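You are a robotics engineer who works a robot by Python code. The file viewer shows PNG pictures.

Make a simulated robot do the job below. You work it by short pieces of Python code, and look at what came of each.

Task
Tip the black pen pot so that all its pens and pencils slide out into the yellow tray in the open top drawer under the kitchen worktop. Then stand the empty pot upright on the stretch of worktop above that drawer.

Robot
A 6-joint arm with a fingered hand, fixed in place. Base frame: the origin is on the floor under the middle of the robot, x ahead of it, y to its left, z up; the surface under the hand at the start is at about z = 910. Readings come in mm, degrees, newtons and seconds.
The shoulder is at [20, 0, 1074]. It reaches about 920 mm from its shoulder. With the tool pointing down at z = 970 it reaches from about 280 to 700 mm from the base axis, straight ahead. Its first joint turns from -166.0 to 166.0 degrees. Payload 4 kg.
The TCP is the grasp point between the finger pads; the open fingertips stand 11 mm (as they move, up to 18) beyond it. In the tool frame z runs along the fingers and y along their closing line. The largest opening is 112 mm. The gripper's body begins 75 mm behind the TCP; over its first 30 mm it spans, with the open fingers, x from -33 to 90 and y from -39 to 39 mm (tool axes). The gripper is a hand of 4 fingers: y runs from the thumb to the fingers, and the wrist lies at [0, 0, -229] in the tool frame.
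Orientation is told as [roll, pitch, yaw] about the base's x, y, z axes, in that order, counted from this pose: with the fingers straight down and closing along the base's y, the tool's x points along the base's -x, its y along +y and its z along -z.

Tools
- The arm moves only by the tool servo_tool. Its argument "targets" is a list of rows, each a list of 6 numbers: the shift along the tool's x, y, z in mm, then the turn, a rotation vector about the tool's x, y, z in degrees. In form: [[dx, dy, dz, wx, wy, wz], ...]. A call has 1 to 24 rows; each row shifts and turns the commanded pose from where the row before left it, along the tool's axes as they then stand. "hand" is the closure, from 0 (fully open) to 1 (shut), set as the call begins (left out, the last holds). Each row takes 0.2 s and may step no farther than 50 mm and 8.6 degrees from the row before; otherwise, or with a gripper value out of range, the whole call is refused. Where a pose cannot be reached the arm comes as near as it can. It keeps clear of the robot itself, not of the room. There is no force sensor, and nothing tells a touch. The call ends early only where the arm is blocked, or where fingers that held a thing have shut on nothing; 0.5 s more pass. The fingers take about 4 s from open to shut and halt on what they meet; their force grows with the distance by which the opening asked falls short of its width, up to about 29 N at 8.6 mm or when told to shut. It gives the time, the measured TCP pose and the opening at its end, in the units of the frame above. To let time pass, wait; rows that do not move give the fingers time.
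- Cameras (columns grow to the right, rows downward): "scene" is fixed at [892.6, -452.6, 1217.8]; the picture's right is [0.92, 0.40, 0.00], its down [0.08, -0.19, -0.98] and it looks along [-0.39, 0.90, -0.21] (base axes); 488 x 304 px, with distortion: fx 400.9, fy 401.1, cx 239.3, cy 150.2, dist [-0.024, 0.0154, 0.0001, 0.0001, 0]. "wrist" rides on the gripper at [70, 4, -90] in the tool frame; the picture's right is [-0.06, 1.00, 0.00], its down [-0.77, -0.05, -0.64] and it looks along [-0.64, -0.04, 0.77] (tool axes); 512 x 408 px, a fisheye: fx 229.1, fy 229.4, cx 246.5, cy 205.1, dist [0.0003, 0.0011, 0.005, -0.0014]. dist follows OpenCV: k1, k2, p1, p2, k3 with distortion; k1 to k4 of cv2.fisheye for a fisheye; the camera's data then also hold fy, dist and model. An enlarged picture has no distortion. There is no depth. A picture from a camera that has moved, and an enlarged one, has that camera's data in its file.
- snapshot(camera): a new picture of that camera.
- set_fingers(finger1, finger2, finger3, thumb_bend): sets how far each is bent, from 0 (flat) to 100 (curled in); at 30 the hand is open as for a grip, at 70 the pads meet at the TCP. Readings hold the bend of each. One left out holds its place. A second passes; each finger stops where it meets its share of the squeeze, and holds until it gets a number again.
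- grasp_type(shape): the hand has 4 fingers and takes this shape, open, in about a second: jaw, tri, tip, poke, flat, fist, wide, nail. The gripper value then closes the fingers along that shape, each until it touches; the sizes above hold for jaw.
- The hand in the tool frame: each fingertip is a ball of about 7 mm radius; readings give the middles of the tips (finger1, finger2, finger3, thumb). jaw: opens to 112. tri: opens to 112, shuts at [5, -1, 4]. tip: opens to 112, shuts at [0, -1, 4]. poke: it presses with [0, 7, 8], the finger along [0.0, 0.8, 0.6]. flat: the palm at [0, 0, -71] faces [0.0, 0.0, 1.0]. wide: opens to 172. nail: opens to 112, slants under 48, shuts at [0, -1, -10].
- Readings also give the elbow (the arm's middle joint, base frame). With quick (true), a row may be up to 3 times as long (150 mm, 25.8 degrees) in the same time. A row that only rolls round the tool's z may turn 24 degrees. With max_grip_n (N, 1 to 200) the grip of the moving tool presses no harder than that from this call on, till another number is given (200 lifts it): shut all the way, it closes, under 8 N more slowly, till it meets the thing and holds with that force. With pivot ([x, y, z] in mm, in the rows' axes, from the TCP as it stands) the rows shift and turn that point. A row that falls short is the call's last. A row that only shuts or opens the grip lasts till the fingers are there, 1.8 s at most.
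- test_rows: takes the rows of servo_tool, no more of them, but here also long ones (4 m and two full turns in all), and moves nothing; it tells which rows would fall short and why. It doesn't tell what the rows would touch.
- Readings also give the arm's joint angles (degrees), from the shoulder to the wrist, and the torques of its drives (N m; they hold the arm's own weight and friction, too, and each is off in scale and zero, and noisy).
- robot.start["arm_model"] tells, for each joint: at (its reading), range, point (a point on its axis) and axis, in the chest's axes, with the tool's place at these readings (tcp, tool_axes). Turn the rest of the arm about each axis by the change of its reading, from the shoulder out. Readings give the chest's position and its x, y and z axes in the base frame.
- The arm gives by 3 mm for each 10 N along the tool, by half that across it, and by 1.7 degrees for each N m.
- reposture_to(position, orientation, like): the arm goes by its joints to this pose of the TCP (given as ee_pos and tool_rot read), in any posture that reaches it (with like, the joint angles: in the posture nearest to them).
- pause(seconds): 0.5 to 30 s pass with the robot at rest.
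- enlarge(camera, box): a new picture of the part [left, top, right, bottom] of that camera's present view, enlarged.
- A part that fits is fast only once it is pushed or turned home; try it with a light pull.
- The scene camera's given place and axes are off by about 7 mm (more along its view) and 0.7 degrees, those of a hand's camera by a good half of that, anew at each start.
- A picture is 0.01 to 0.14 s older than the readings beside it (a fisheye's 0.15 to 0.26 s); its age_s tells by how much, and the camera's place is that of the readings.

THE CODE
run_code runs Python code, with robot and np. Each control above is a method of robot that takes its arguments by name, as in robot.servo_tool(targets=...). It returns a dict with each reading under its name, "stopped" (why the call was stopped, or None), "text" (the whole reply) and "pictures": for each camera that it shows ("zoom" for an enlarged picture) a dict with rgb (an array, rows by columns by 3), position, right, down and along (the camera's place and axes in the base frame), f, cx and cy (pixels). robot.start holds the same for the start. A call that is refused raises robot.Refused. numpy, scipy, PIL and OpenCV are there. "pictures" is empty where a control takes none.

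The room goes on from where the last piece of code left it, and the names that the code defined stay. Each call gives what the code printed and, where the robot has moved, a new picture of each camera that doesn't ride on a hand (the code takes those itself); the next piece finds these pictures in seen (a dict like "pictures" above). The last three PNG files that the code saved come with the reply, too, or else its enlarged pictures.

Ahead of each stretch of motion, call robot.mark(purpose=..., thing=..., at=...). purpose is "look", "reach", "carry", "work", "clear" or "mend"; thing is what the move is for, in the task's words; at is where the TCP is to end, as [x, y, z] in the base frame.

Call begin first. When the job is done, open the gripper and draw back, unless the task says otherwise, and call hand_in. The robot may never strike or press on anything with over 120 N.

Request:
begin()

```text
The code runs in /workdir/runs/start0.
t: 0.0
ee_pos: [315.5, 246.6, 1257.8]
tool_rot: [0.0, 0.0, 0.1]
finger_gap: 111.9
shape: jaw
bend: [30.0, 30.0, 30.0, 30.0]
fingertips: [[19.3, 61.5, 4.9], [0.0, 62.6, 5.1], [-18.6, 61.4, 5.8], [0.2, -63.7, 3.2]]
joint angles: [-39.6, 6.7, 0.0, 84.5, -0.6, 88.8, -49.8]
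joint torques: [-0.37, -10.26, 0.19, -6.15, -0.02, 0.04, 0.06]
elbow: [84.7, 50.6, 1454.6]
chest position: [0.6, 0.2, 1073.7]
chest axes: [[1.0, 0.0, 0.0], [0.0, 1.0, 0.0], [0.0, 0.0, 1.0]]
at 0 s; pictures: scene
```

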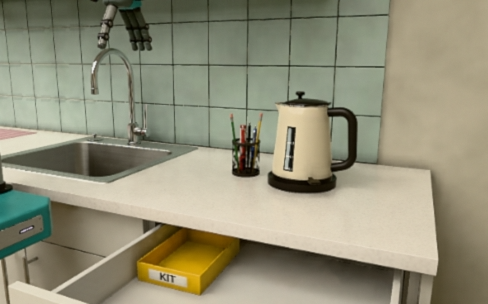

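```python
import numpy as np, json
from PIL import Image
print({k:v for k,v in robot.start.items() if k not in('pictures','text')})
s=robot.snapshot(camera='scene'); p=s['pictures']['scene']
print({k:v for k,v in p.items() if k!='rgb'})
w=robot.snapshot(camera='wrist'); pw=w['pictures']['wrist']
print({k:v for k,v in pw.items() if k!='rgb'})
Image.fromarray(p['rgb']).resize((1464,912),Image.LANCZOS).save('scene.png')
Image.fromarray(pw['rgb']).resize((1280,1020),Image.LANCZOS).save('wrist.png')
z=robot.enlarge(camera='scene',box=[206,105,296,185]); pz=z['pictures']['zoom']
print({k:v for k,v in pz.items() if k!='rgb'},pz['rgb'].shape)
Image.fromarray(pz['rgb']).save('zoom.png')
```

```text
{'stopped': None, 't': 0.0, 'ee_pos': [315.5, 246.6, 1257.8], 'tool_rot': [0.0, 0.0, 0.1], 'finger_gap': 111.9, 'shape': 'jaw', 'bend': [30.0, 30.0, 30.0, 30.0], 'fingertips': [[19.3, 61.5, 4.9], [0.0, 62.6, 5.1], [-18.6, 61.4, 5.8], [0.2, -63.7, 3.2]], 'joint angles': [-39.6, 6.7, 0.0, 84.5, -0.6, 88.8, -49.8], 'joint torques': [-0.37, -10.26, 0.19, -6.15, -0.02, 0.04, 0.06], 'elbow': [84.7, 50.6, 1454.6], 'chest position': [0.6, 0.2, 1073.7], 'chest axes': [[1.0, 0.0, 0.0], [0.0, 1.0, 0.0], [0.0, 0.0, 1.0]], 'arm_model': {'at': [-39.64, 6.66, 0.0, 84.51, -0.57, 88.83, -49.79], 'range': [[-164.0, 164.0], [-84.0, 118.0], [0.0, 0.0], [2.0, 147.0], [-84.0, 84.0], [-115.0, 115.0], [-172.0, 172.0]], 'point': [[20.0, 0.0, -164.7], [20.0, 0.0, 0.0], [30.4, 8.6, 115.8], [83.2, 52.4, 381.5], [256.2, 195.6, 414.2], [315.4, 245.7, 412.6], [315.4, 245.8, 342.6]], 'axis': [[0.0, 0.0, -1.0], [-0.638, 0.7701, 0.0], [0.0, 0.0, 0.0], [-0.638, 0.7701, 0.0], [-0.0157, -0.013, -0.9998], [-0.6455, 0.7637, 0.0002], [-0.0001, 0.0001, -1.0]], 'slides': [False, False, False, False, False, False, False], 'tcp':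 [315.4, 245.8, 183.9], 'tool_axes': [[-1.0, 0.0001, 0.0001], [0.0001, 1.0, 0.0001], [-0.0001, 0.0001, -1.0]]}}
{'position': array([ 892.6, -452.6, 1217.8]), 'right': array([0.9185, 0.3953, 0.    ]), 'down': array([ 0.0827, -0.1922, -0.9779]), 'along': array([-0.3866,  0.8982, -0.2092]), 'f': 400.9, 'cx': 239.3, 'cy': 150.2, 'fy': 401.1, 'dist': array([-0.024 ,  0.0154,  0.0001,  0.0001,  0.    ]), 'model': 'radial', 'age_s': 0.111}
{'position': array([ 244.8,  251.1, 1348. ]), 'right': array([ 6.230e-02,  9.981e-01, -3.000e-04]), 'down': array([ 0.7654, -0.0476,  0.6418]), 'along': array([ 0.6405, -0.0402, -0.7669]), 'f': 229.1, 'cx': 246.5, 'cy': 205.1, 'fy': 229.4, 'dist': array([ 0.0003,  0.0011,  0.005 , -0.0014]), 'model': 'fisheye', 'age_s': 0.241}
{'position': array([ 892.6, -452.6, 1217.8]), 'right': array([0.9185, 0.3953, 0.    ]), 'down': array([ 0.0827, -0.1922, -0.9779]), 'along': array([-0.3866,  0.8982, -0.2092]), 'f': 1544.2, 'cx': 198.8, 'cy': 174.1, 'age_s': 0.111} (308, 488, 3)
at 0 s; pictures: scene.png, wrist.png, zoom.png
```

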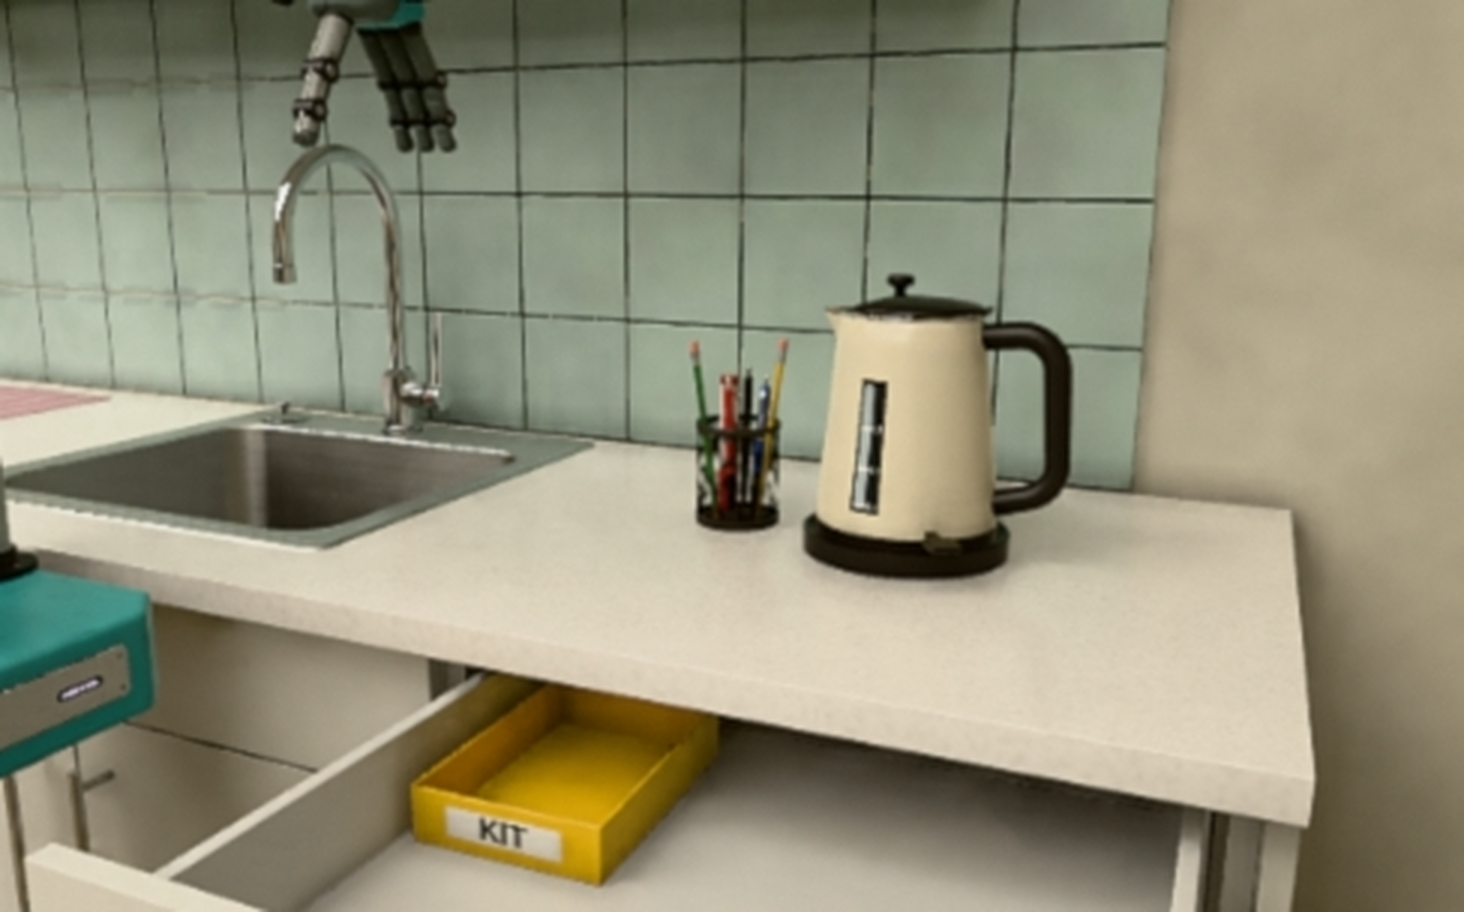

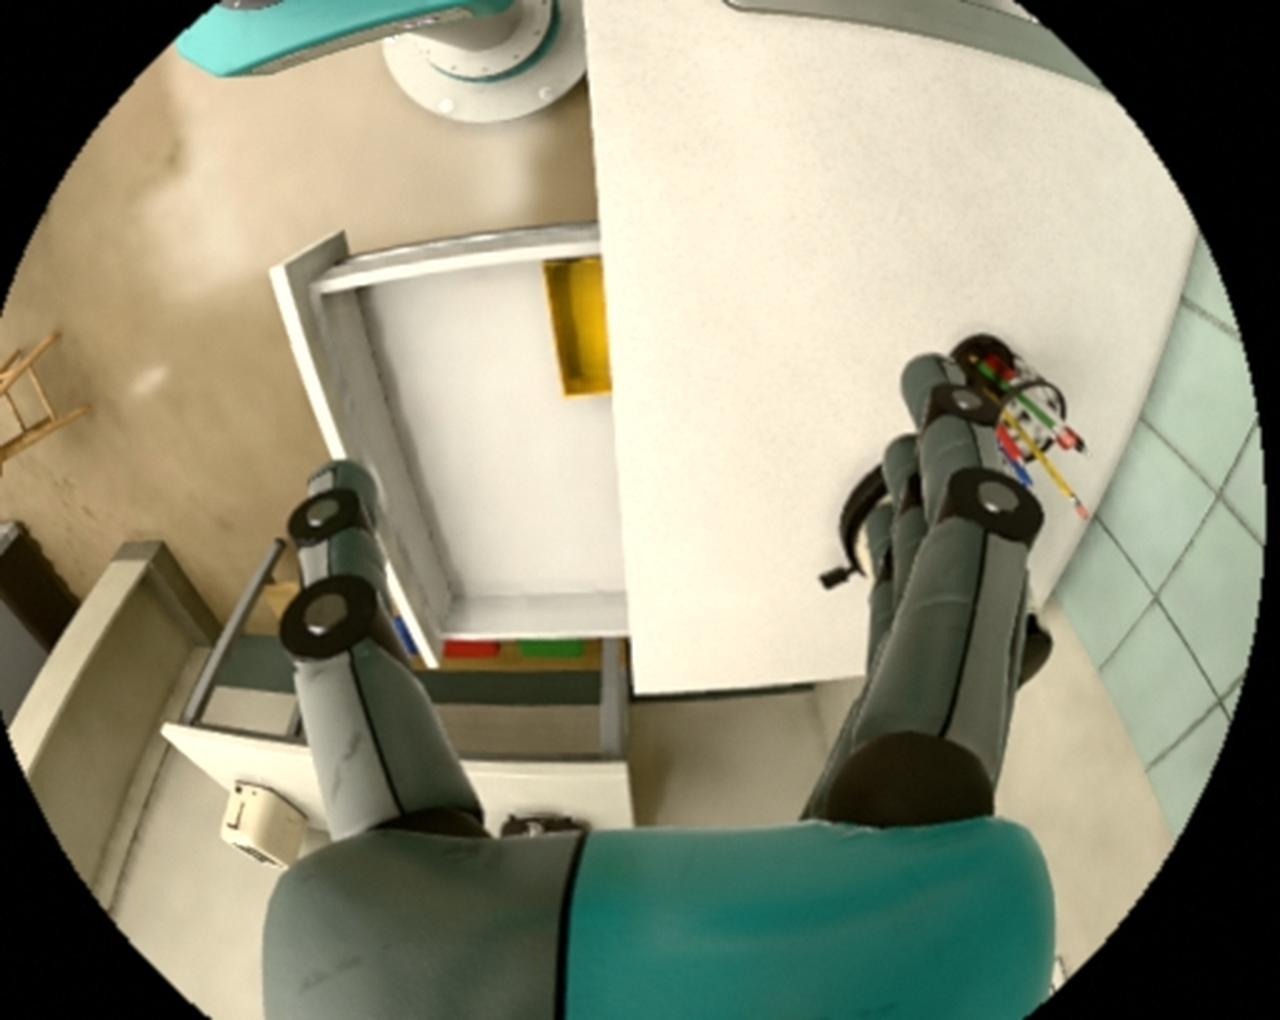

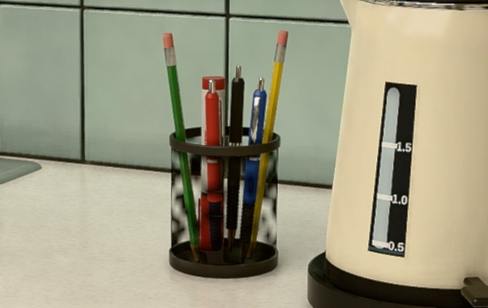

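```python
import cv2
from scipy.spatial.transform import Rotation as Rot
def ray(p,u,v):
    K=np.array([[p['f'],0,p['cx']],[0,p.get('fy',p['f']),p['cy']],[0,0,1.]])
    pt=np.array([[[u,v]]],float)
    if p.get('model')=='fisheye':
        x=(u-p['cx'])/p['f']; y=(v-p['cy'])/p['fy']; td=np.hypot(x,y); k=p['dist']; t=td
        for _ in range(20):
            t=td/(1+k[0]*t**2+k[1]*t**4+k[2]*t**6+k[3]*t**8)
        d=np.array([np.sin(t)*x/td,np.sin(t)*y/td,np.cos(t)])
    elif 'dist' in p:
        x,y=cv2.undistortPoints(pt,K,np.array(p['dist'])).ravel(); d=np.array([x,y,1])
    else:
        d=np.array([(u-p['cx'])/p['f'],(v-p['cy'])/p['f'],1])
    d=d[0]*np.array(p['right'])+d[1]*np.array(p['down'])+d[2]*np.array(p['along'])
    return np.array(p['position'],float),d/np.linalg.norm(d)
def onp(p,u,v,val,ax=2):
    o,d=ray(p,u,v); return o+d*(val-o[ax])/d[ax]
def proj(p,P):
    P=np.atleast_2d(np.array(P,float))-p['position']
    c=np.stack([P@p['right'],P@p['down'],P@p['along']],1)
    if p.get('model')=='fisheye':
        r=np.hypot(c[:,0],c[:,1]); t=np.arctan2(r,c[:,2]); k=p['dist']
        td=t*(1+k[0]*t**2+k[1]*t**4+k[2]*t**6+k[3]*t**8)
        return np.stack([p['cx']+p['f']*td*c[:,0]/r,p['cy']+p['fy']*td*c[:,1]/r],1)
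    x=c[:,0]/c[:,2]; y=c[:,1]/c[:,2]
    if 'dist' in p:
        r2=x*x+y*y; k=p['dist']; s=1+k[0]*r2+k[1]*r2*r2; x=x*s;y=y*s
    return np.stack([p['cx']+p['f']*x,p['cy']+p.get('fy',p['f'])*y],1)
def tri(*obs):
    A=np.zeros((3,3));b=np.zeros(3);rs=[]
    for p,u,v in obs:
        o,d=ray(p,u,v); M=np.eye(3)-np.outer(d,d); A+=M;b+=M@o; rs.append((o,M))
    X=np.linalg.solve(A,b)
    return X.round(1),[round(float(np.linalg.norm(M@(X-o))),1) for o,M in rs]
def zoom(cam,box,name,sc=2.5):
    q=robot.enlarge(camera=cam,box=box)['pictures']['zoom']
    im=Image.fromarray(q['rgb']); im.resize((int(im.width*sc),int(im.height*sc)),Image.LANCZOS).save(name)
    return q
def scaled(p,sc):
    q=dict(p); q['f']=p['f']*sc
    if 'fy' in p:q['fy']=p['fy']*sc
    q['cx']=(p['cx']+.5)*sc-.5; q['cy']=(p['cy']+.5)*sc-.5
    return q
np.set_printoptions(suppress=True,precision=2,linewidth=160)
S0=scaled(p,3); W0=scaled(pw,2.5)
zpot=scaled(zoom('scene',[196,105,296,185],'a.png'),2.5)
ztray=scaled(zoom('scene',[125,215,255,300],'b.png'),2.5)
zwt=scaled(zoom('wrist',[180,70,300,180],'c.png'),2.5)
```

```text
at 0 s; pictures: a.png, b.png, c.png
```

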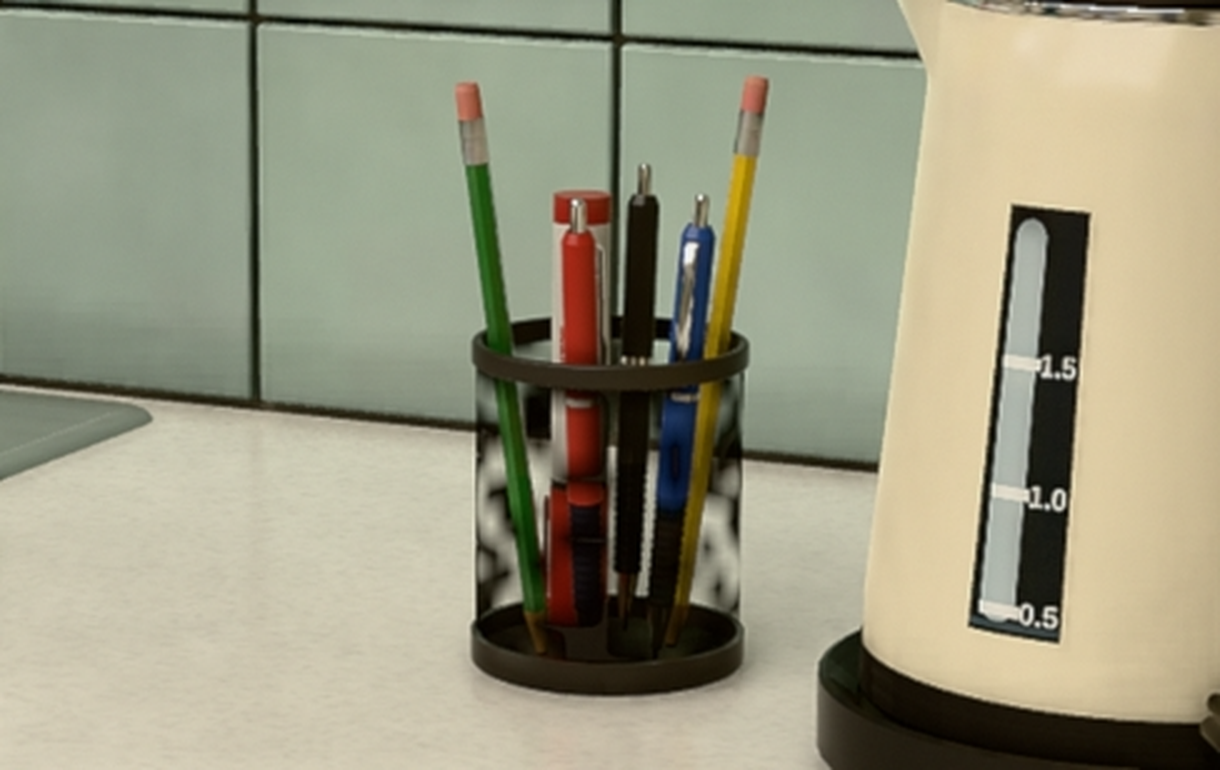

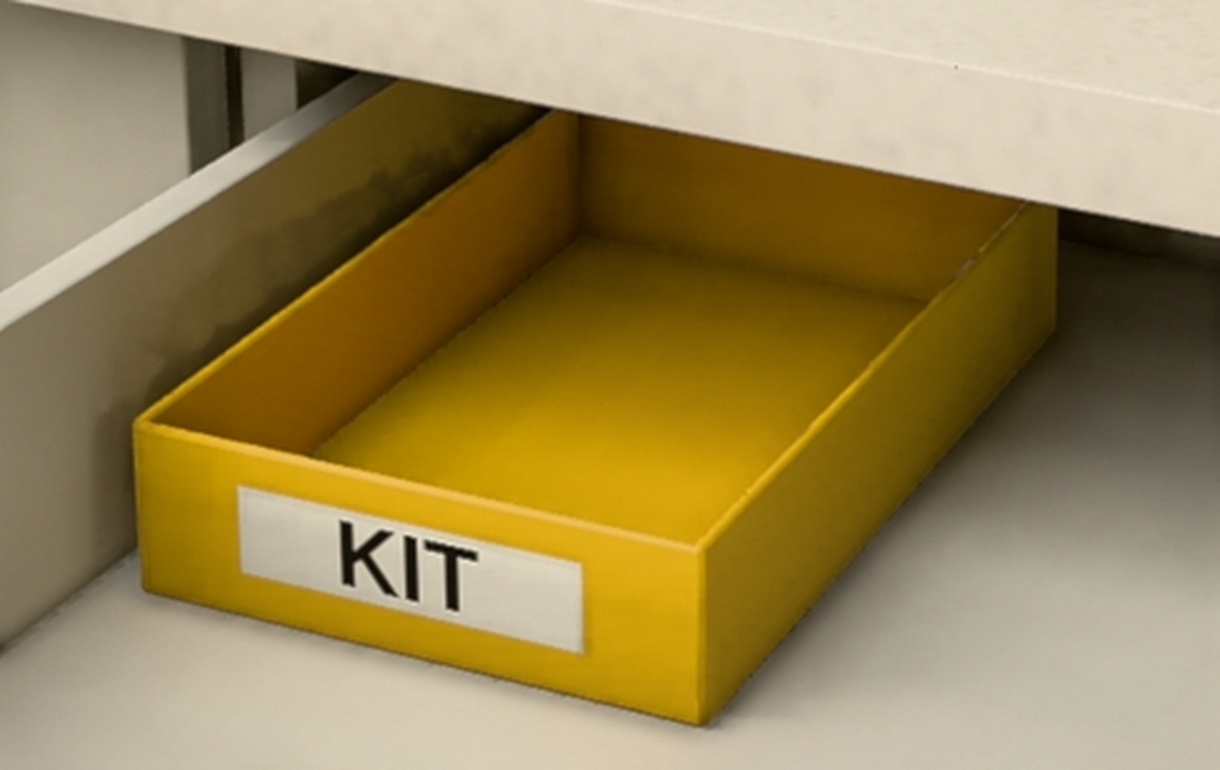

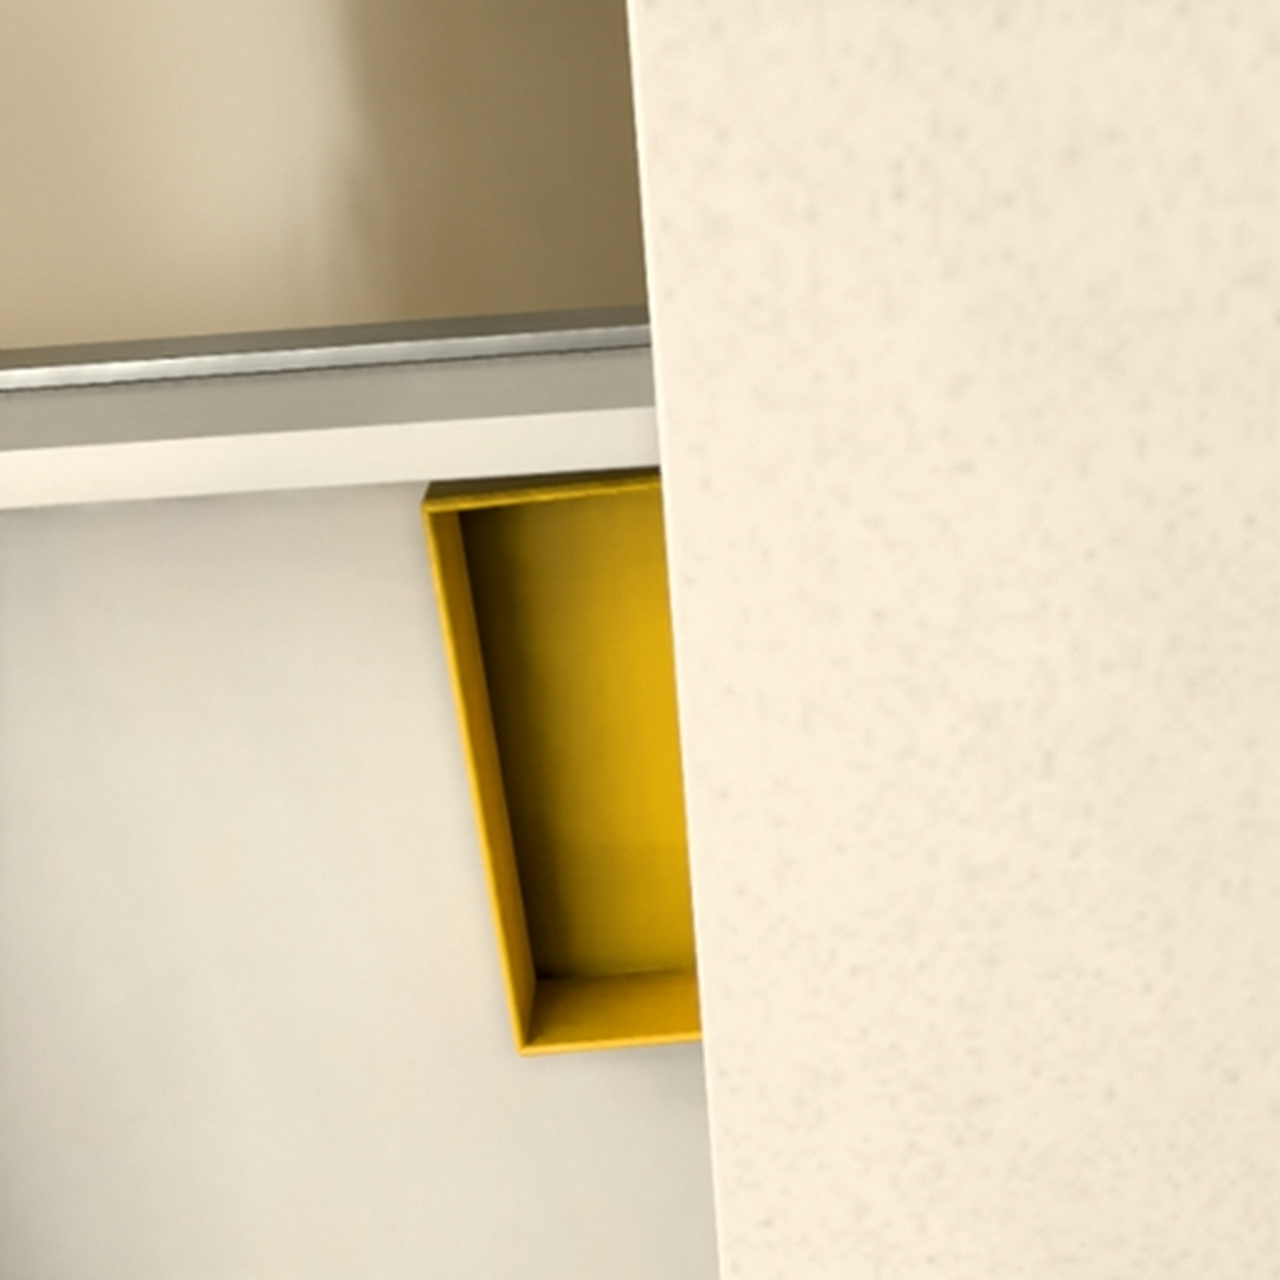

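```python
print('tray FL',tri((ztray,134,421),(zwt,423,503)))
print('tray FR',tri((ztray,703,550),(zwt,521,1054)))
print('worktop corner',tri((S0,1314,777),(W0,636,694)))
print('drawer front L',tri((S0,27,857),(W0,271,270)),tri((S0,52,844),(W0,285,266)))
print('pencil',tri((zpot,757,80),(W0,1085,517)))
for uv in [(1314,777),(1292,510),(1130,490),(600,441),(160,568),(700,665),(320,548),(595,445)]: print(uv,onp(S0,*uv,910))
for uv in [(586,0),(600,220),(612,400),(636,694),(865,677),(1195,235),(1100,515),(727,3),(1100,86)]: print(uv,onp(W0,*uv,910))
print('pot',onp(zpot,608,693,910),onp(zpot,471,655,910),onp(zpot,744,655,910))
print('kettle',onp(S0,905,577,910),onp(S0,804,550,910),onp(S0,1008,555,910))
zwp=scaled(zoom('wrist',[350,115,450,215],'c.png'),2.5)
zk=scaled(zoom('scene',[240,80,380,200],'a.png'),2.5)
zh=scaled(zoom('scene',[70,0,180,70],'b.png'),2.5)
```

```text
tray FL (array([385.3, 173.9, 811.1]), [2.4, 2.4])
tray FR (array([534.6, 178.7, 808.7]), [1.9, 1.9])
worktop corner (array([953.8, 234.1, 904.7]), [0.2, 0.2])
drawer front L (array([328.7, -71.9, 876.3]), [1.2, 1.2]) (array([328.4, -56.4, 875.4]), [0.8, 0.8])
pencil (array([ 499.4,  614.1, 1079.8]), [3.0, 3.0])
(1314, 777) [952.89 222.76 910.  ]
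(1292, 510) [961.05 839.27 910.  ]
(1130, 490) [804.02 862.58 910.  ]
(600, 441) [158.85 868.33 910.  ]
(160, 568) [ 75.66 250.51 910.  ]
(700, 665) [581.89 237.29 910.  ]
(320, 548) [159.4  351.08 910.  ]
(595, 445) [165.2  843.81 910.  ]
(586, 0) [156.37 235.42 910.  ]
(600, 220) [325.82 233.24 910.  ]
(612, 400) [482.71 231.79 910.  ]
(636, 694) [945.02 234.27 910.  ]
(865, 677) [949.47 576.48 910.  ]
(1195, 235) [272.45 849.81 910.  ]
(1100, 515) [652.95 867.4  910.  ]
(727, 3) [160.92 331.69 910.  ]
(1100, 86) [164.23 666.98 910.  ]
pot [481.52 548.06 910.  ] [427.71 570.34 910.  ] [503.25 602.85 910.  ]
kettle [659.42 476.55 910.  ] [557.51 516.46 910.  ] [726.41 572.35 910.  ]
at 0 s; pictures: c.png, a.png, b.png
```

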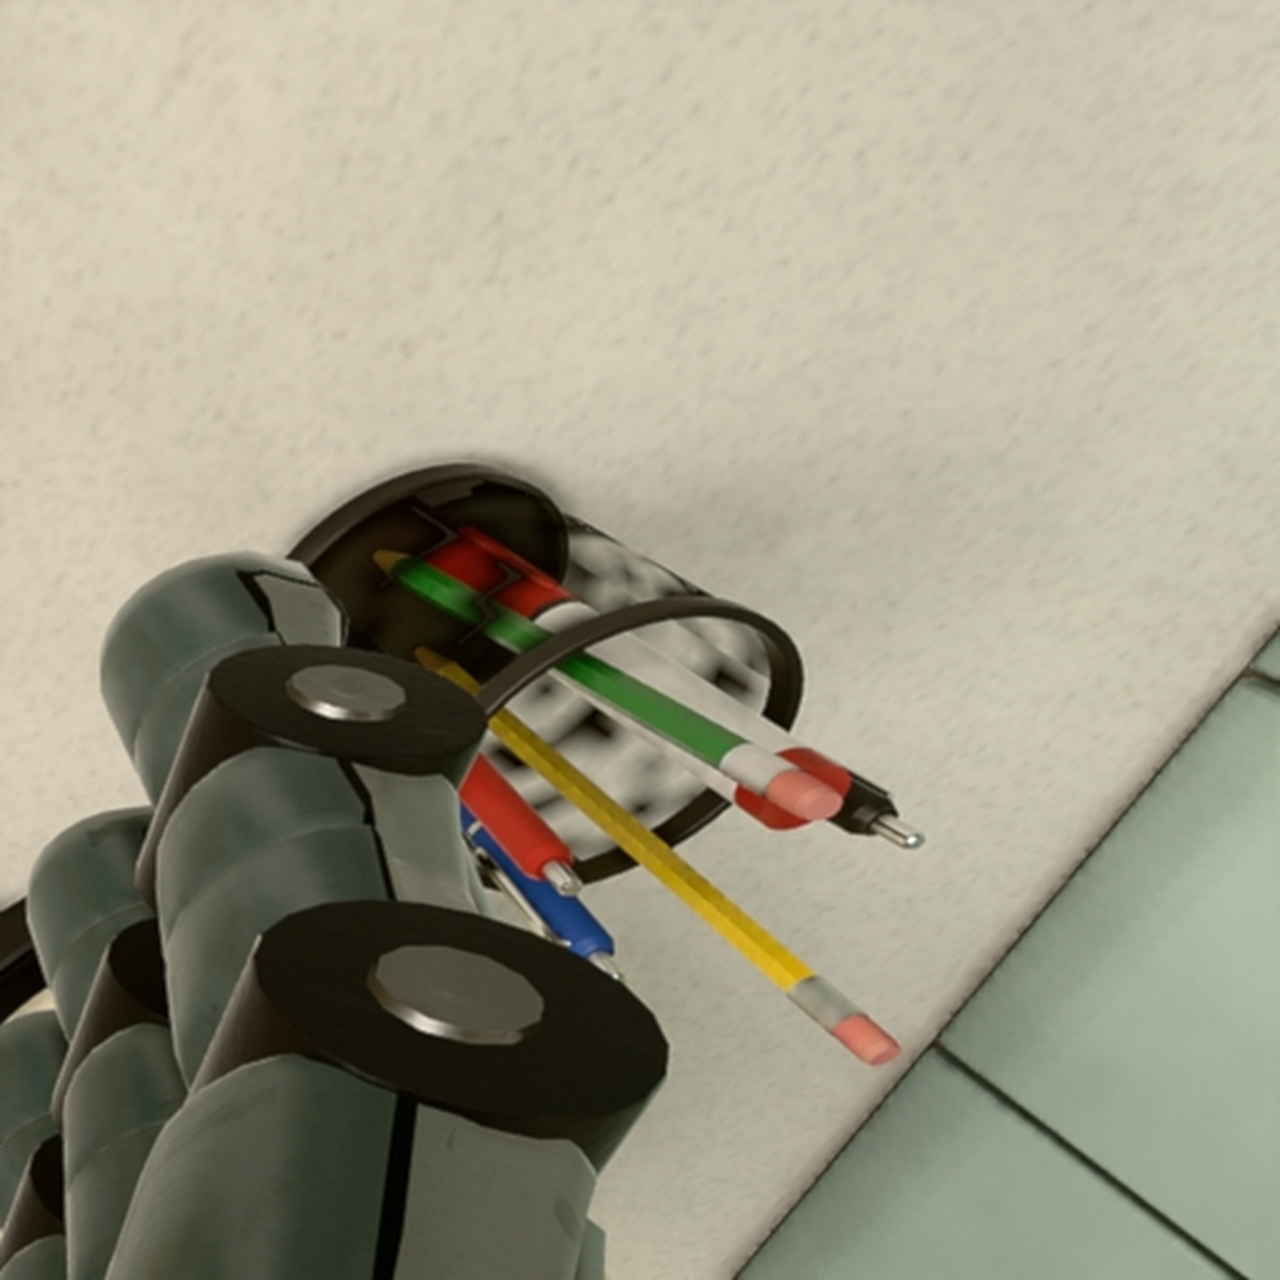

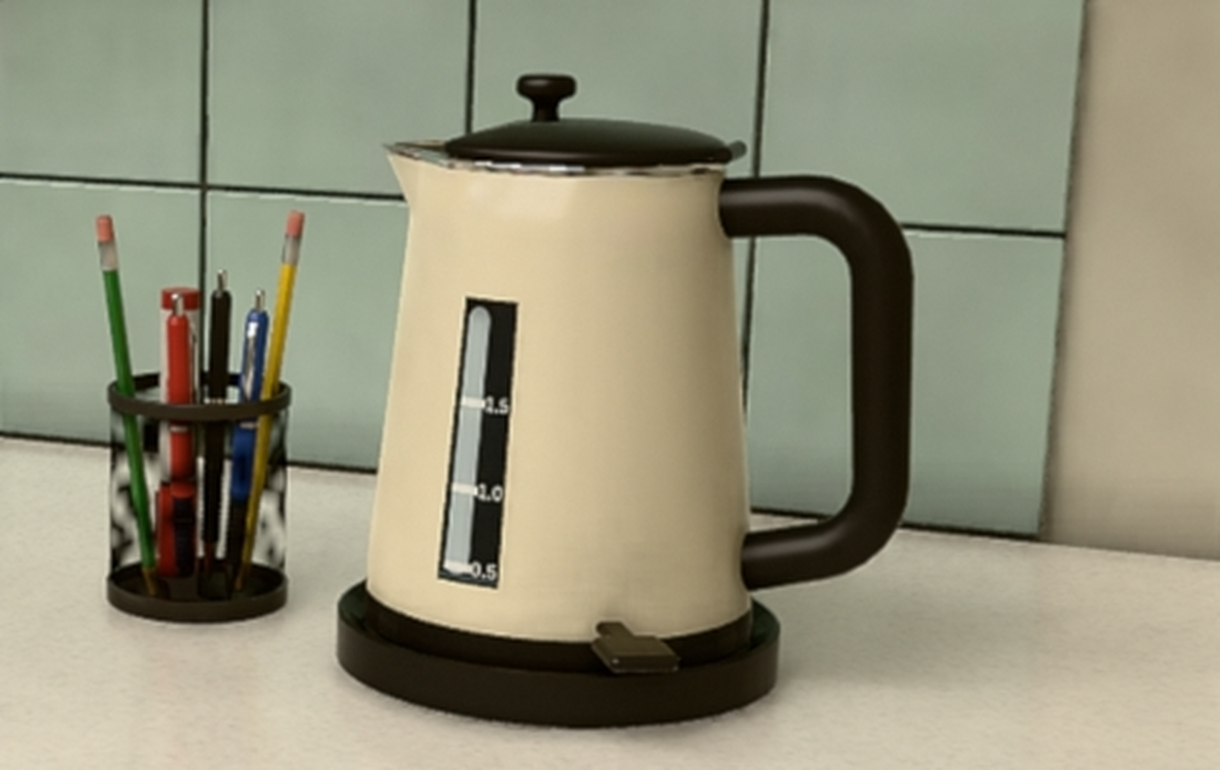

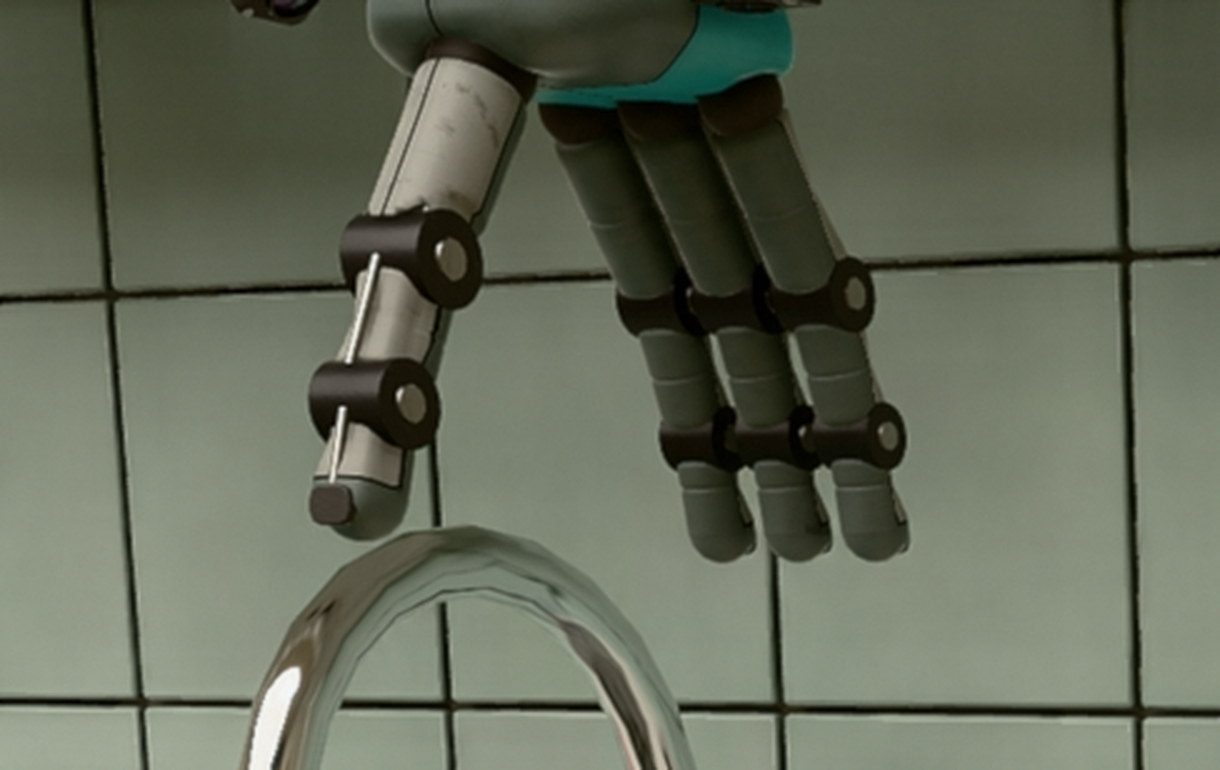

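```python
R0=np.diag([-1.,1,-1])
def Rof(rpy): return Rot.from_euler('xyz',rpy,degrees=True).as_matrix()@R0
def rpyof(R): return Rot.from_matrix(R@R0.T).as_euler('xyz',degrees=True)
st=robot.start
tips=np.array(st['fingertips'])@Rof(st['tool_rot']).T+st['ee_pos']
print(proj(zh,tips), zh['f'])
for n,a,b in [('green',(468,85),(820,803)),('yellow',(757,79),(882,1050)),('black',(644,165),(918,840)),('red',(578,201),(570,886)),('blue',(702,196),(620,978)),('marker',(582,194),(800,795))]:
    print(n,tri((zpot,*a),(zwp,*b)))
for z in (760,762,765):
  print(z,[onp(ztray,*uv,z) for uv in [(142,591),(706,727),(1056,327),(581,236)]])
print(onp(ztray,134,421,810),onp(ztray,703,550,810))
print([onp(zwt,*uv,762) for uv in [(538,977),(460,515)]])
print('side top',[onp(zwt,*uv,850) for uv in [(0,452),(0,508),(655,405),(658,465)]])
print('side top',[onp(ztray,*uv,368,0) for uv in [(0,330),(400,78),(0,650)]])
print('worktop front bottom',[onp(ztray,*uv,234,1) for uv in [(0,3),(1220,236),(630,0),(1220,112)]])
```

```text
[[671.06 538.27]
 [750.66 538.03]
 [821.88 539.96]
 [313.1  502.21]] 4361.75
green (array([ 429.1,  560.9, 1080.4]), [3.9, 3.9])
yellow (array([ 498.9,  614.9, 1079.7]), [3.4, 3.4])
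black (array([ 460. ,  622.2, 1051.1]), [3.4, 3.4])
red (array([ 468.8,  548.9, 1050.6]), [3.7, 3.7])
blue (array([ 497.4,  574.2, 1050.6]), [3.2, 3.2])
marker (array([ 450.5,  595.3, 1045. ]), [3.9, 3.9])
760 [array([378.18, 185.93, 760.  ]), array([530.88, 188.48, 760.  ]), array([525.12, 400.99, 760.  ]), array([373.4 , 399.71, 760.  ])]
762 [array([380.43, 183.14, 762.  ]), array([532.46, 185.68, 762.  ]), array([526.72, 397.26, 762.  ]), array([375.67, 395.98, 762.  ])]
765 [array([383.8 , 178.96, 765.  ]), array([534.83, 181.48, 765.  ]), array([529.13, 391.67, 765.  ]), array([379.07, 390.4 , 765.  ])]
[385.44 177.61 810.  ] [536.62 178.74 810.  ]
[array([532.27, 179.6 , 762.  ]), array([399.66, 174.42, 762.  ])]
side top [array([357.18,  86.9 , 850.  ]), array([368.55,  83.66, 850.  ]), array([356.74, 231.27, 850.  ]), array([368.81, 230.96, 850.  ])]
side top [array([368.  , 153.96, 840.44]), array([368.  , 317.95, 839.66]), array([368.  , 146.79, 763.47])]
worktop front bottom [array([305.69, 234.  , 881.58]), array([635.96, 234.  , 878.61]), array([489.41, 234.  , 910.62]), array([635.67, 234.  , 907.41])]
at 0 s; pictures: none, as the robot has not moved
```

```python
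from scipy.optimize import least_squares
def tag(q,r):
    q['ee']=np.array(r['ee_pos']); q['R']=Rof(r['tool_rot']); return q
for q in (W0,zwt,zwp): tag(q,st)
cal=np.zeros(12)
def cor(q,c=None):
    c=cal if c is None else c
    q2=dict(q)
    if 'ee' in q:
        dR=Rot.from_rotvec(q['R']@np.radians(c[9:12])).as_matrix(); dp=q['R']@c[6:9]
    else:
        dR=Rot.from_rotvec(np.radians(c[3:6])).as_matrix(); dp=c[:3]
    q2['position']=q['position']+dp
    for k in('right','down','along'): q2[k]=dR@q[k]
    return q2
pts={'green':[(zpot,468,85),(zwp,820,803)],'yellow':[(zpot,757,79),(zwp,882,1050)],'black':[(zpot,644,165),(zwp,918,840)],
'red':[(zpot,578,201),(zwp,570,886)],'blue':[(zpot,702,196),(zwp,620,978)],
'FL':[(ztray,134,421),(zwt,423,503)],'FR':[(ztray,703,550),(zwt,521,1054)],'wc':[(S0,1314,777),(W0,636,694)],
'dl1':[(S0,27,857),(W0,271,270)],'dl2':[(S0,52,844),(W0,285,266)]}
known=[(zh,718,529,tips[0]),(zh,793,529,tips[1]),(zh,872,528,tips[2]),(zh,364,498,tips[3])]
edge=[(S0,160,568),(S0,700,665),(ztray,630,0),(ztray,1220,112),(zwt,627,0),(zwt,720,1279),(W0,586,0),(W0,636,694)]
back=[(zpot,0,383),(zpot,870,473),(zk,1035,541),(zwp,735,1279),(zwp,1279,628),(W0,1195,235)]
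def BA():
    global cal
    names=list(pts); X0=np.concatenate([tri(*pts[n])[0] for n in names])
    def res(v):
        c=v[:12]; r=list(c/np.array([5,5,5,.5,.5,.5,2.5,2.5,2.5,.3,.3,.3]))
        ye,yb,sl,zt=v[12:16]; r+= [sl/0.01,(zt-910)/3]
        for i,n in enumerate(names):
            X=v[16+3*i:19+3*i]
            for q,u,w_ in pts[n]: r+=list((proj(cor(q,c),X)[0]-[u,w_])/2.5)
        for q,u,w_,X in known: r+=list((proj(cor(q,c),X)[0]-[u,w_])/6)
        for L,y0 in((edge,ye),(back,yb)):
            for q,u,w_ in L:
                o,d=ray(cor(q,c),u,w_); n=np.cross(d,[1,sl,0]); n/=np.linalg.norm(n)
                r.append(n@(np.array([460,y0,zt])-o)/1.2)
        return np.array(r)
    s=least_squares(res,np.r_[cal,234,860,0,910,X0]); cal=s.x[:12]
    cov=np.linalg.inv(s.jac.T@s.jac); sd=np.sqrt(np.diag(cov))
    print('cost',s.cost,'cal',cal,'edge',s.x[12:16],sd[12:16])
    out={}
    for i,n in enumerate(names): out[n]=s.x[16+3*i:19+3*i]; print(n,out[n],sd[16+3*i:19+3*i])
    return out
P=BA()
zt=cor(ztray); zp=cor(zpot)
print('tray bottom',onp(zt,142,591,P['FL'][1],1),onp(zt,706,727,P['FR'][1],1))
zb=onp(zt,706,727,P['FR'][1],1)[2]
print('far',onp(zt,1056,327,zb),onp(zt,581,236,zb+2.5),'drawer back',onp(zt,1062,242,zb),'side',onp(zt,0,650,zb))
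a=onp(zp,471,658,910);b=onp(zp,744,658,910);print('pot',a,b,(a+b)/2,np.linalg.norm(a-b),onp(zp,608,693,910))
print(onp(zp,471,343,a[1],1),onp(zp,750,343,b[1],1))
k=cor(zk);a=onp(k,337,660,910);b=onp(k,778,672,910);print('kettle',a,b,(a+b)/2,np.linalg.norm(a-b),onp(k,560,728,910))
am=st['arm_model']; idx=[0,1,3,4,5,6]
AX=np.array(am['axis'])[idx]; AX/=np.linalg.norm(AX,axis=1)[:,None]; PT=np.array(am['point'])[idx]+[0,0,1074]; Q0=np.array(am['at'])[idx]; RG=np.array(am['range'])[idx]
def rod(a,t):
    K=np.array([[0,-a[2],a[1]],[a[2],0,-a[0]],[-a[1],a[0],0]]); return np.eye(3)+np.sin(t)*K+(1-np.cos(t))*K@K
def fk(q):
    R=np.eye(3);t=np.zeros(3);js=[];axs=[]
    for i in range(6):
        js.append(R@PT[i]+t); axs.append(R@AX[i])
        Ri=rod(AX[i],np.radians(q[i]-Q0[i])); t=t+R@(PT[i]-Ri@PT[i]); R=R@Ri
    return R@(np.array(am['tcp'])+[0,0,1074])+t,R@R0,np.array(js),np.array(axs)
def ik(p_,R_,q=None):
    q=np.array(Q0 if q is None else q,float)
    for it in range(60):
        pp,RR,js,axs=fk(q)
        e=np.r_[p_-pp,200*Rot.from_matrix(R_@RR.T).as_rotvec()]
        if np.linalg.norm(e)<.05:break
        J=np.r_[np.cross(axs,pp-js).T,200*axs.T]
        dq=np.degrees(np.linalg.solve(J.T@J+20*np.eye(6),J.T@e)); m=abs(dq).max()
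        q=q+dq*min(1,20/m)
    return q,np.linalg.norm(e),min((q-RG[:,0]).min(),(RG[:,1]-q).min())
print(ik(np.array([460,135,795.]),R0),ik(np.array([460,0,795.]),R0))
```

```text
cost 6.536589044449606 cal [-1.28 -0.08  2.97 -0.04 -0.43  0.5  -0.56  0.01 -1.21  0.04  0.15  0.12] edge [233.55 852.92  -0.   909.28] [2.5  6.38 0.   1.75]
green [ 424.31  553.5  1082.73] [1.89 3.43 1.25]
yellow [ 493.19  606.42 1082.37] [1.99 3.78 1.34]
black [ 454.94  613.91 1053.87] [2.01 3.9  1.41]
red [ 463.81  542.32 1053.07] [1.89 3.4  1.34]
blue [ 492.    567.12 1053.26] [1.94 3.56 1.37]
FL [383.05 171.34 809.78] [1.98 2.58 2.3 ]
FR [532.16 176.68 808.99] [2.01 2.8  2.35]
wc [948.91 232.87 908.25] [3.2  4.98 2.82]
dl1 [327.22 -75.99 874.09] [3.03 2.85 2.64]
dl2 [326.6  -60.58 873.28] [2.98 2.85 2.63]
tray bottom [382.8  171.34 765.84] [532.24 176.68 765.86]
far [524.89 386.03 765.86] [379.32 376.83 768.36] drawer back [504.86 435.77 765.86] side [369.24 137.06 765.86]
pot [423.1  559.16 910.  ] [497.17 593.92 910.  ] [460.13 576.54 910.  ] 81.82237630156806 [474.92 541.79 910.  ]
[ 422.84  559.16 1005.96] [ 497.26  593.92 1006.15]
kettle [549.35 514.12 910.  ] [719.35 574.89 910.  ] [634.35 544.51 910.  ] 180.52908381582503 [656.99 466.27 910.  ]
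(array([-17.05,  50.16, 109.86,  -0.02,  19.99, -72.94]), np.float64(0.0009537436898981155), np.float64(37.14042555651257)) (array([  0.01,  48.86, 114.33,  -0.01,  16.82, -90.  ]), np.float64(2.6430808363636763e-05), np.float64(32.673572308365266))
at 0 s; pictures: none, as the robot has not moved
```

```python
def unit(v): v=np.array(v,float); return v/np.linalg.norm(v)
def Rgrasp(psi,beta):
    ps,b=np.radians([psi,beta]); a=np.array([np.cos(ps),np.sin(ps),0]); up=np.array([0,0,1.])
    z=a*np.cos(b)-up*np.sin(b); x=a*np.sin(b)+up*np.cos(b); return np.c_[x,np.cross(z,x),z]
def Rpour(gam,th,rho,beta):
    g,t,r,b=np.radians([gam,th,rho,beta]); h=np.array([np.cos(g),np.sin(g),0]); up=np.array([0,0,1.])
    u=h*np.cos(t)-up*np.sin(t); n=h*np.sin(t)+up*np.cos(t); s=np.cross(h,up)
    a=s*np.cos(r)-n*np.sin(r)
    z=a*np.cos(b)-u*np.sin(b); x=a*np.sin(b)+u*np.cos(b); return np.c_[x,np.cross(z,x),z],u,n,a
def boxd(Pn,lo,hi):
    d=np.maximum(np.array(lo)-Pn,Pn-np.array(hi)); return np.linalg.norm(np.maximum(d,0),axis=1)+np.minimum(d.max(1),0)
def grid(lo,hi,n=4): return np.array(np.meshgrid(*[np.linspace(a,b,n) for a,b in zip(lo,hi)])).reshape(3,-1).T
def obst(pull):
    y0=174-pull;y1=384-pull
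    return {'top':([-900,233,878],[950,860,910]),'side':([345,-60,750],[369,440,845]),'front':([327,-77,720],[930,-59,875]),'fr2':([357,-60,750],[900,-45,845]),
     'tl':([378,y0,766],[384,y1,810]),'tr':([524,y0,766],[533,y1,810]),'tf':([380,y0,766],[533,y0+4,810]),'tb':([380,y1-4,766],[533,y1,810]),'base':([-150,-150,700],[150,150,920])}
def parts(p_,R_,q,gap=80):
    _,_,js,_=fk(q); T=lambda A:np.array(A,float)@R_.T+p_; g=gap/2+8
    return {'palm':(T(grid([-33,-39,-116],[33,39,-71])),0),'cam':(T(grid([40,-20,-112],[90,26,-72])),0),
     'fing':(T([[x,y,z] for x in(-19,0,19) for y,z in((g,4),(g+3,-15),(g,-38),(30,-68))]+[[0,-y,z] for y,z in((g,4),(g+3,-15),(g,-38),(30,-68))]),10),
     'wr':(T([[0,0,z] for z in np.linspace(-150,-229,5)]),48),'fa':(np.r_[np.linspace(js[2],js[3],6),np.linspace(js[3],js[4],3)],55)}
def clear(pr,ob):
    return sorted((round(float((boxd(A,*o)-r).min())),k,n) for k,(A,r) in pr.items() for n,o in ob.items())
POT=np.array([460,577,910.]);H=98;RP=40
for beta in (10,20,30):
  for psi in (50,65,80):
    R_=Rgrasp(psi,beta); q,e,m=ik(POT+[0,0,48],R_,[-50,50,100,0,-40,0]); print('grasp',beta,psi,q.round(),round(e,1),round(m),clear(parts(POT+[0,0,48],R_,q),obst(0))[:2])
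for pull in (130,):
 for beta in (10,20):
  for gam in (90,105):
   for rho in (15,30,45,60):
    out=[]
    for th,dy,zl in ((0,115,835),(35,110,815),(55,180,840)):
        R_,u,n,a=Rpour(gam,th,rho,beta); lip=np.array([458+(gam-90)*1.3,384-pull-dy,zl]); p_=lip+n*RP-u*50+a*8
        q,e,m=ik(p_,R_,[-20,50,130,0,-60,-90]); out.append((q.round().astype(int).tolist(),round(m),clear(parts(p_,R_,q),obst(pull))[0]))
    print(beta,gam,rho,out)
```

```text
grasp 10 50 [-55.  57. 100.   9. -56.  99.] 0.0 47 [(19, 'fing', 'top'), (26, 'wr', 'top')]
grasp 10 65 [-42.  59.  96. -35. -49.  58.] 0.0 49 [(19, 'fing', 'top'), (26, 'wr', 'top')]
grasp 10 80 [-35.  64.  86. -55. -31.  44.] 0.0 29 [(19, 'fing', 'top'), (26, 'wr', 'top')]
grasp 20 50 [-55.  53.  98.   6. -41.  95.] 0.0 49 [(19, 'fing', 'top'), (41, 'palm', 'top')]
grasp 20 65 [-44.  54.  96. -25. -36.  68.] 0.0 51 [(19, 'fing', 'top'), (41, 'palm', 'top')]
grasp 20 80 [-37.  59.  87. -44. -21.  53.] 0.0 40 [(19, 'fing', 'top'), (41, 'palm', 'top')]
grasp 30 50 [-54.  50.  94.   4. -24.  94.] 0.0 53 [(20, 'fing', 'top'), (55, 'palm', 'top')]
grasp 30 65 [-46.  51.  92. -18. -21.  73.] 0.0 55 [(20, 'fing', 'top'), (55, 'palm', 'top')]
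grasp 30 80 [-39.  55.  84. -35. -10.  59.] 0.0 49 [(20, 'fing', 'top'), (55, 'palm', 'top')]
10 90 15 [([-15, 70, 145, -55, -121, -47], -6, (13, 'palm', 'side')), ([-55, 82, 136, 96, -18, 91], -12, (-53, 'fa', 'top')), ([-49, 86, 143, 108, -15, 86], -24, (-23, 'fa', 'top'))]
10 90 30 [([-43, 65, 148, 78, -44, 102], -1, (30, 'fing', 'side')), ([-55, 68, 132, 76, -14, 65], 8, (-20, 'fa', 'top')), ([-52, 73, 136, 87, -11, 58], -3, (-27, 'fa', 'top'))]
10 90 45 [([-34, 47, 141, 40, -35, 53], 6, (28, 'fing', 'side')), ([-51, 59, 125, 62, -3, 44], 22, (-13, 'cam', 'top')), ([-50, 65, 127, 75, 1, 37], 9, (-5, 'fa', 'top'))]
10 90 60 [([-26, 39, 133, 23, -14, 30], 14, (33, 'fing', 'side')), ([-48, 55, 116, 54, 13, 29], 30, (-14, 'cam', 'top')), ([-48, 61, 115, 70, 16, 20], 14, (7, 'wr', 'top'))]
10 105 15 [([-10, 64, 143, -23, -103, -24], 4, (18, 'wr', 'side')), ([-18, 72, 138, -43, -120, -73], -5, (-2, 'wr', 'side')), ([-13, 70, 143, -27, -126, -79], -11, (4, 'cam', 'side'))]
10 105 30 [([-31, 70, 148, 101, -66, 111], -17, (32, 'fing', 'tf')), ([-48, 73, 139, 89, -35, 74], -5, (-20, 'fa', 'top')), ([-45, 80, 145, 107, -27, 77], -23, (-1, 'fa', 'top'))]
10 105 45 [([-21, 44, 138, 20, -45, 18], 9, (32, 'fing', 'tf')), ([-47, 59, 132, 64, -23, 42], 15, (-2, 'cam', 'top')), ([-48, 67, 136, 81, -18, 44], 3, (5, 'fa', 'top'))]
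10 105 60 [([-18, 39, 130, 12, -18, 7], 17, (35, 'fing', 'tf')), ([-45, 53, 122, 53, -4, 22], 25, (-11, 'cam', 'top')), ([-47, 61, 125, 70, -2, 23], 14, (15, 'fa', 'top'))]
20 90 15 [([-20, 72, 140, -74, -131, -62], -16, (13, 'fa', 'top')), ([-57, 83, 126, 94, -8, 82], -10, (-52, 'fa', 'top')), ([-22, 78, 133, -56, -148, -102], -33, (-8, 'wr', 'side'))]
20 90 30 [([-46, 62, 140, 69, -28, 90], 7, (21, 'cam', 'top')), ([-56, 72, 124, 79, -3, 62], 5, (-49, 'fa', 'top')), ([-52, 79, 128, 92, -2, 56], -8, (-68, 'fa', 'top'))]
20 90 45 [([-40, 49, 136, 47, -21, 59], 11, (21, 'cam', 'top')), ([-54, 65, 118, 69, 7, 44], 15, (-30, 'wr', 'top')), ([-51, 72, 120, 82, 8, 36], 2, (-41, 'fa', 'top'))]
20 90 60 [([-33, 43, 129, 33, -5, 37], 18, (25, 'cam', 'top')), ([-50, 61, 109, 64, 20, 27], 20, (-17, 'wr', 'top')), ([-49, 69, 109, 79, 21, 19], 5, (-23, 'wr', 'top'))]
20 105 15 [([-12, 68, 141, -51, -112, -50], 3, (16, 'wr', 'side')), ([-22, 76, 132, -53, -132, -82], -17, (-18, 'wr', 'side')), ([-16, 76, 137, -34, -137, -84], -22, (-11, 'wr', 'side'))]
20 105 30 [([-38, 64, 142, 76, -50, 87], 5, (32, 'fing', 'tf')), ([-52, 76, 131, 89, -22, 71], -5, (-47, 'fa', 'top')), ([-47, 84, 137, 106, -17, 73], -22, (-33, 'fa', 'top'))]
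20 105 45 [([-31, 48, 136, 39, -36, 39], 11, (32, 'fing', 'tf')), ([-51, 65, 126, 71, -12, 45], 13, (-14, 'wr', 'top')), ([-49, 74, 129, 88, -9, 47], -4, (-38, 'fa', 'top'))]
20 105 60 [([-27, 42, 128, 26, -14, 18], 19, (35, 'cam', 'top')), ([-49, 60, 117, 62, 3, 26], 22, (-11, 'wr', 'top')), ([-49, 68, 120, 79, 4, 25], 5, (-22, 'fa', 'top'))]
at 0 s; pictures: none, as the robot has not moved
```

```python
import time
FL=np.diag([-1.,-1,1])
def ikb(p_,R_):
    best=None
    for q0 in ([-20,45,115,0,0,0],[-20,45,90,0,80,0]):
        q,e,m=ik(p_,R_,q0); q[5]=(q[5]+180)%360-180; m=min((q-RG[:,0]).min(),(RG[:,1]-q).min())
        if e<1 and (best is None or m>best[2]): best=(q,e,m)
        if best and best[2]>0: break
    return best or (q,e,-99)
t0=time.time()
pull=140
for flip,beta in ((0,8),(0,15),(1,28)):
  for gam in (75,90,105,-90):
   for rho in (45,60,75,90,105,120,135,150):
    out=[];sc=99
    for th,dy,zl in ((0,120,835),(35,110,820),(52,180,845)):
        R_,u,n,a=Rpour(gam,th,rho,beta); 
        if flip:R_=R_@FL
        lip=np.array([458+(gam-90)*1.3,384-pull-dy,zl]) if gam>0 else np.array([458,174-170+dy,zl])
        p_=lip+n*RP-u*48+a*8
        q,e,m=ikb(p_,R_); c=clear(parts(p_,R_,q),obst(pull if gam>0 else 170))[0]; out.append((q.round().astype(int).tolist(),round(m),c)); sc=min(sc,m*2,c[0])
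    if sc>3: print(flip,beta,gam,rho,round(sc),out)
print(time.time()-t0)
```

```text
0 8 -90 75 17 [([-13, 48, 97, -16, 47, -155], 17, (32, 'fing', 'top')), ([9, 55, 99, -52, 39, -164], 8, (35, 'fing', 'side')), ([9, 61, 96, -70, 33, -160], 12, (22, 'fing', 'top'))]
0 8 -90 120 4 [([-24, 38, 132, 5, -21, -158], 14, (28, 'fing', 'tb')), ([11, 50, 137, -51, -27, 160], 10, (30, 'fing', 'side')), ([10, 57, 137, -69, -26, 156], 10, (4, 'fing', 'top'))]
0 15 -90 75 16 [([-9, 48, 99, -24, 43, -154], 18, (32, 'fing', 'top')), ([12, 59, 98, -59, 38, -163], 9, (34, 'fing', 'side')), ([11, 65, 94, -76, 31, -159], 8, (22, 'fing', 'top'))]
0 15 -90 105 6 [([-14, 39, 124, -11, 0, -166], 6, (33, 'fing', 'side')), ([15, 52, 125, -52, -1, 169], 3, (31, 'fing', 'side')), ([13, 59, 124, -68, -3, 168], 4, (14, 'fing', 'top'))]
0 15 -90 120 5 [([-17, 39, 133, -7, -25, -168], 4, (30, 'fing', 'tb')), ([16, 56, 136, -59, -22, 151], 11, (29, 'fing', 'side')), ([13, 63, 135, -77, -22, 148], 7, (5, 'fing', 'top'))]
1 28 -90 90 6 [([-3, 44, 114, -29, 18, 14], 33, (33, 'fing', 'top')), ([18, 62, 109, -65, 20, 0], 19, (38, 'fing', 'tr')), ([15, 70, 106, -81, 15, 2], 3, (16, 'fa', 'front'))]
1 28 -90 105 6 [([-4, 42, 125, -27, -3, 3], 22, (32, 'fing', 'top')), ([20, 61, 121, -64, 4, -17], 20, (36, 'fing', 'side')), ([16, 69, 119, -81, 1, -17], 3, (14, 'fa', 'front'))]
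2.080933094024658
at 0 s; pictures: none, as the robot has not moved
```

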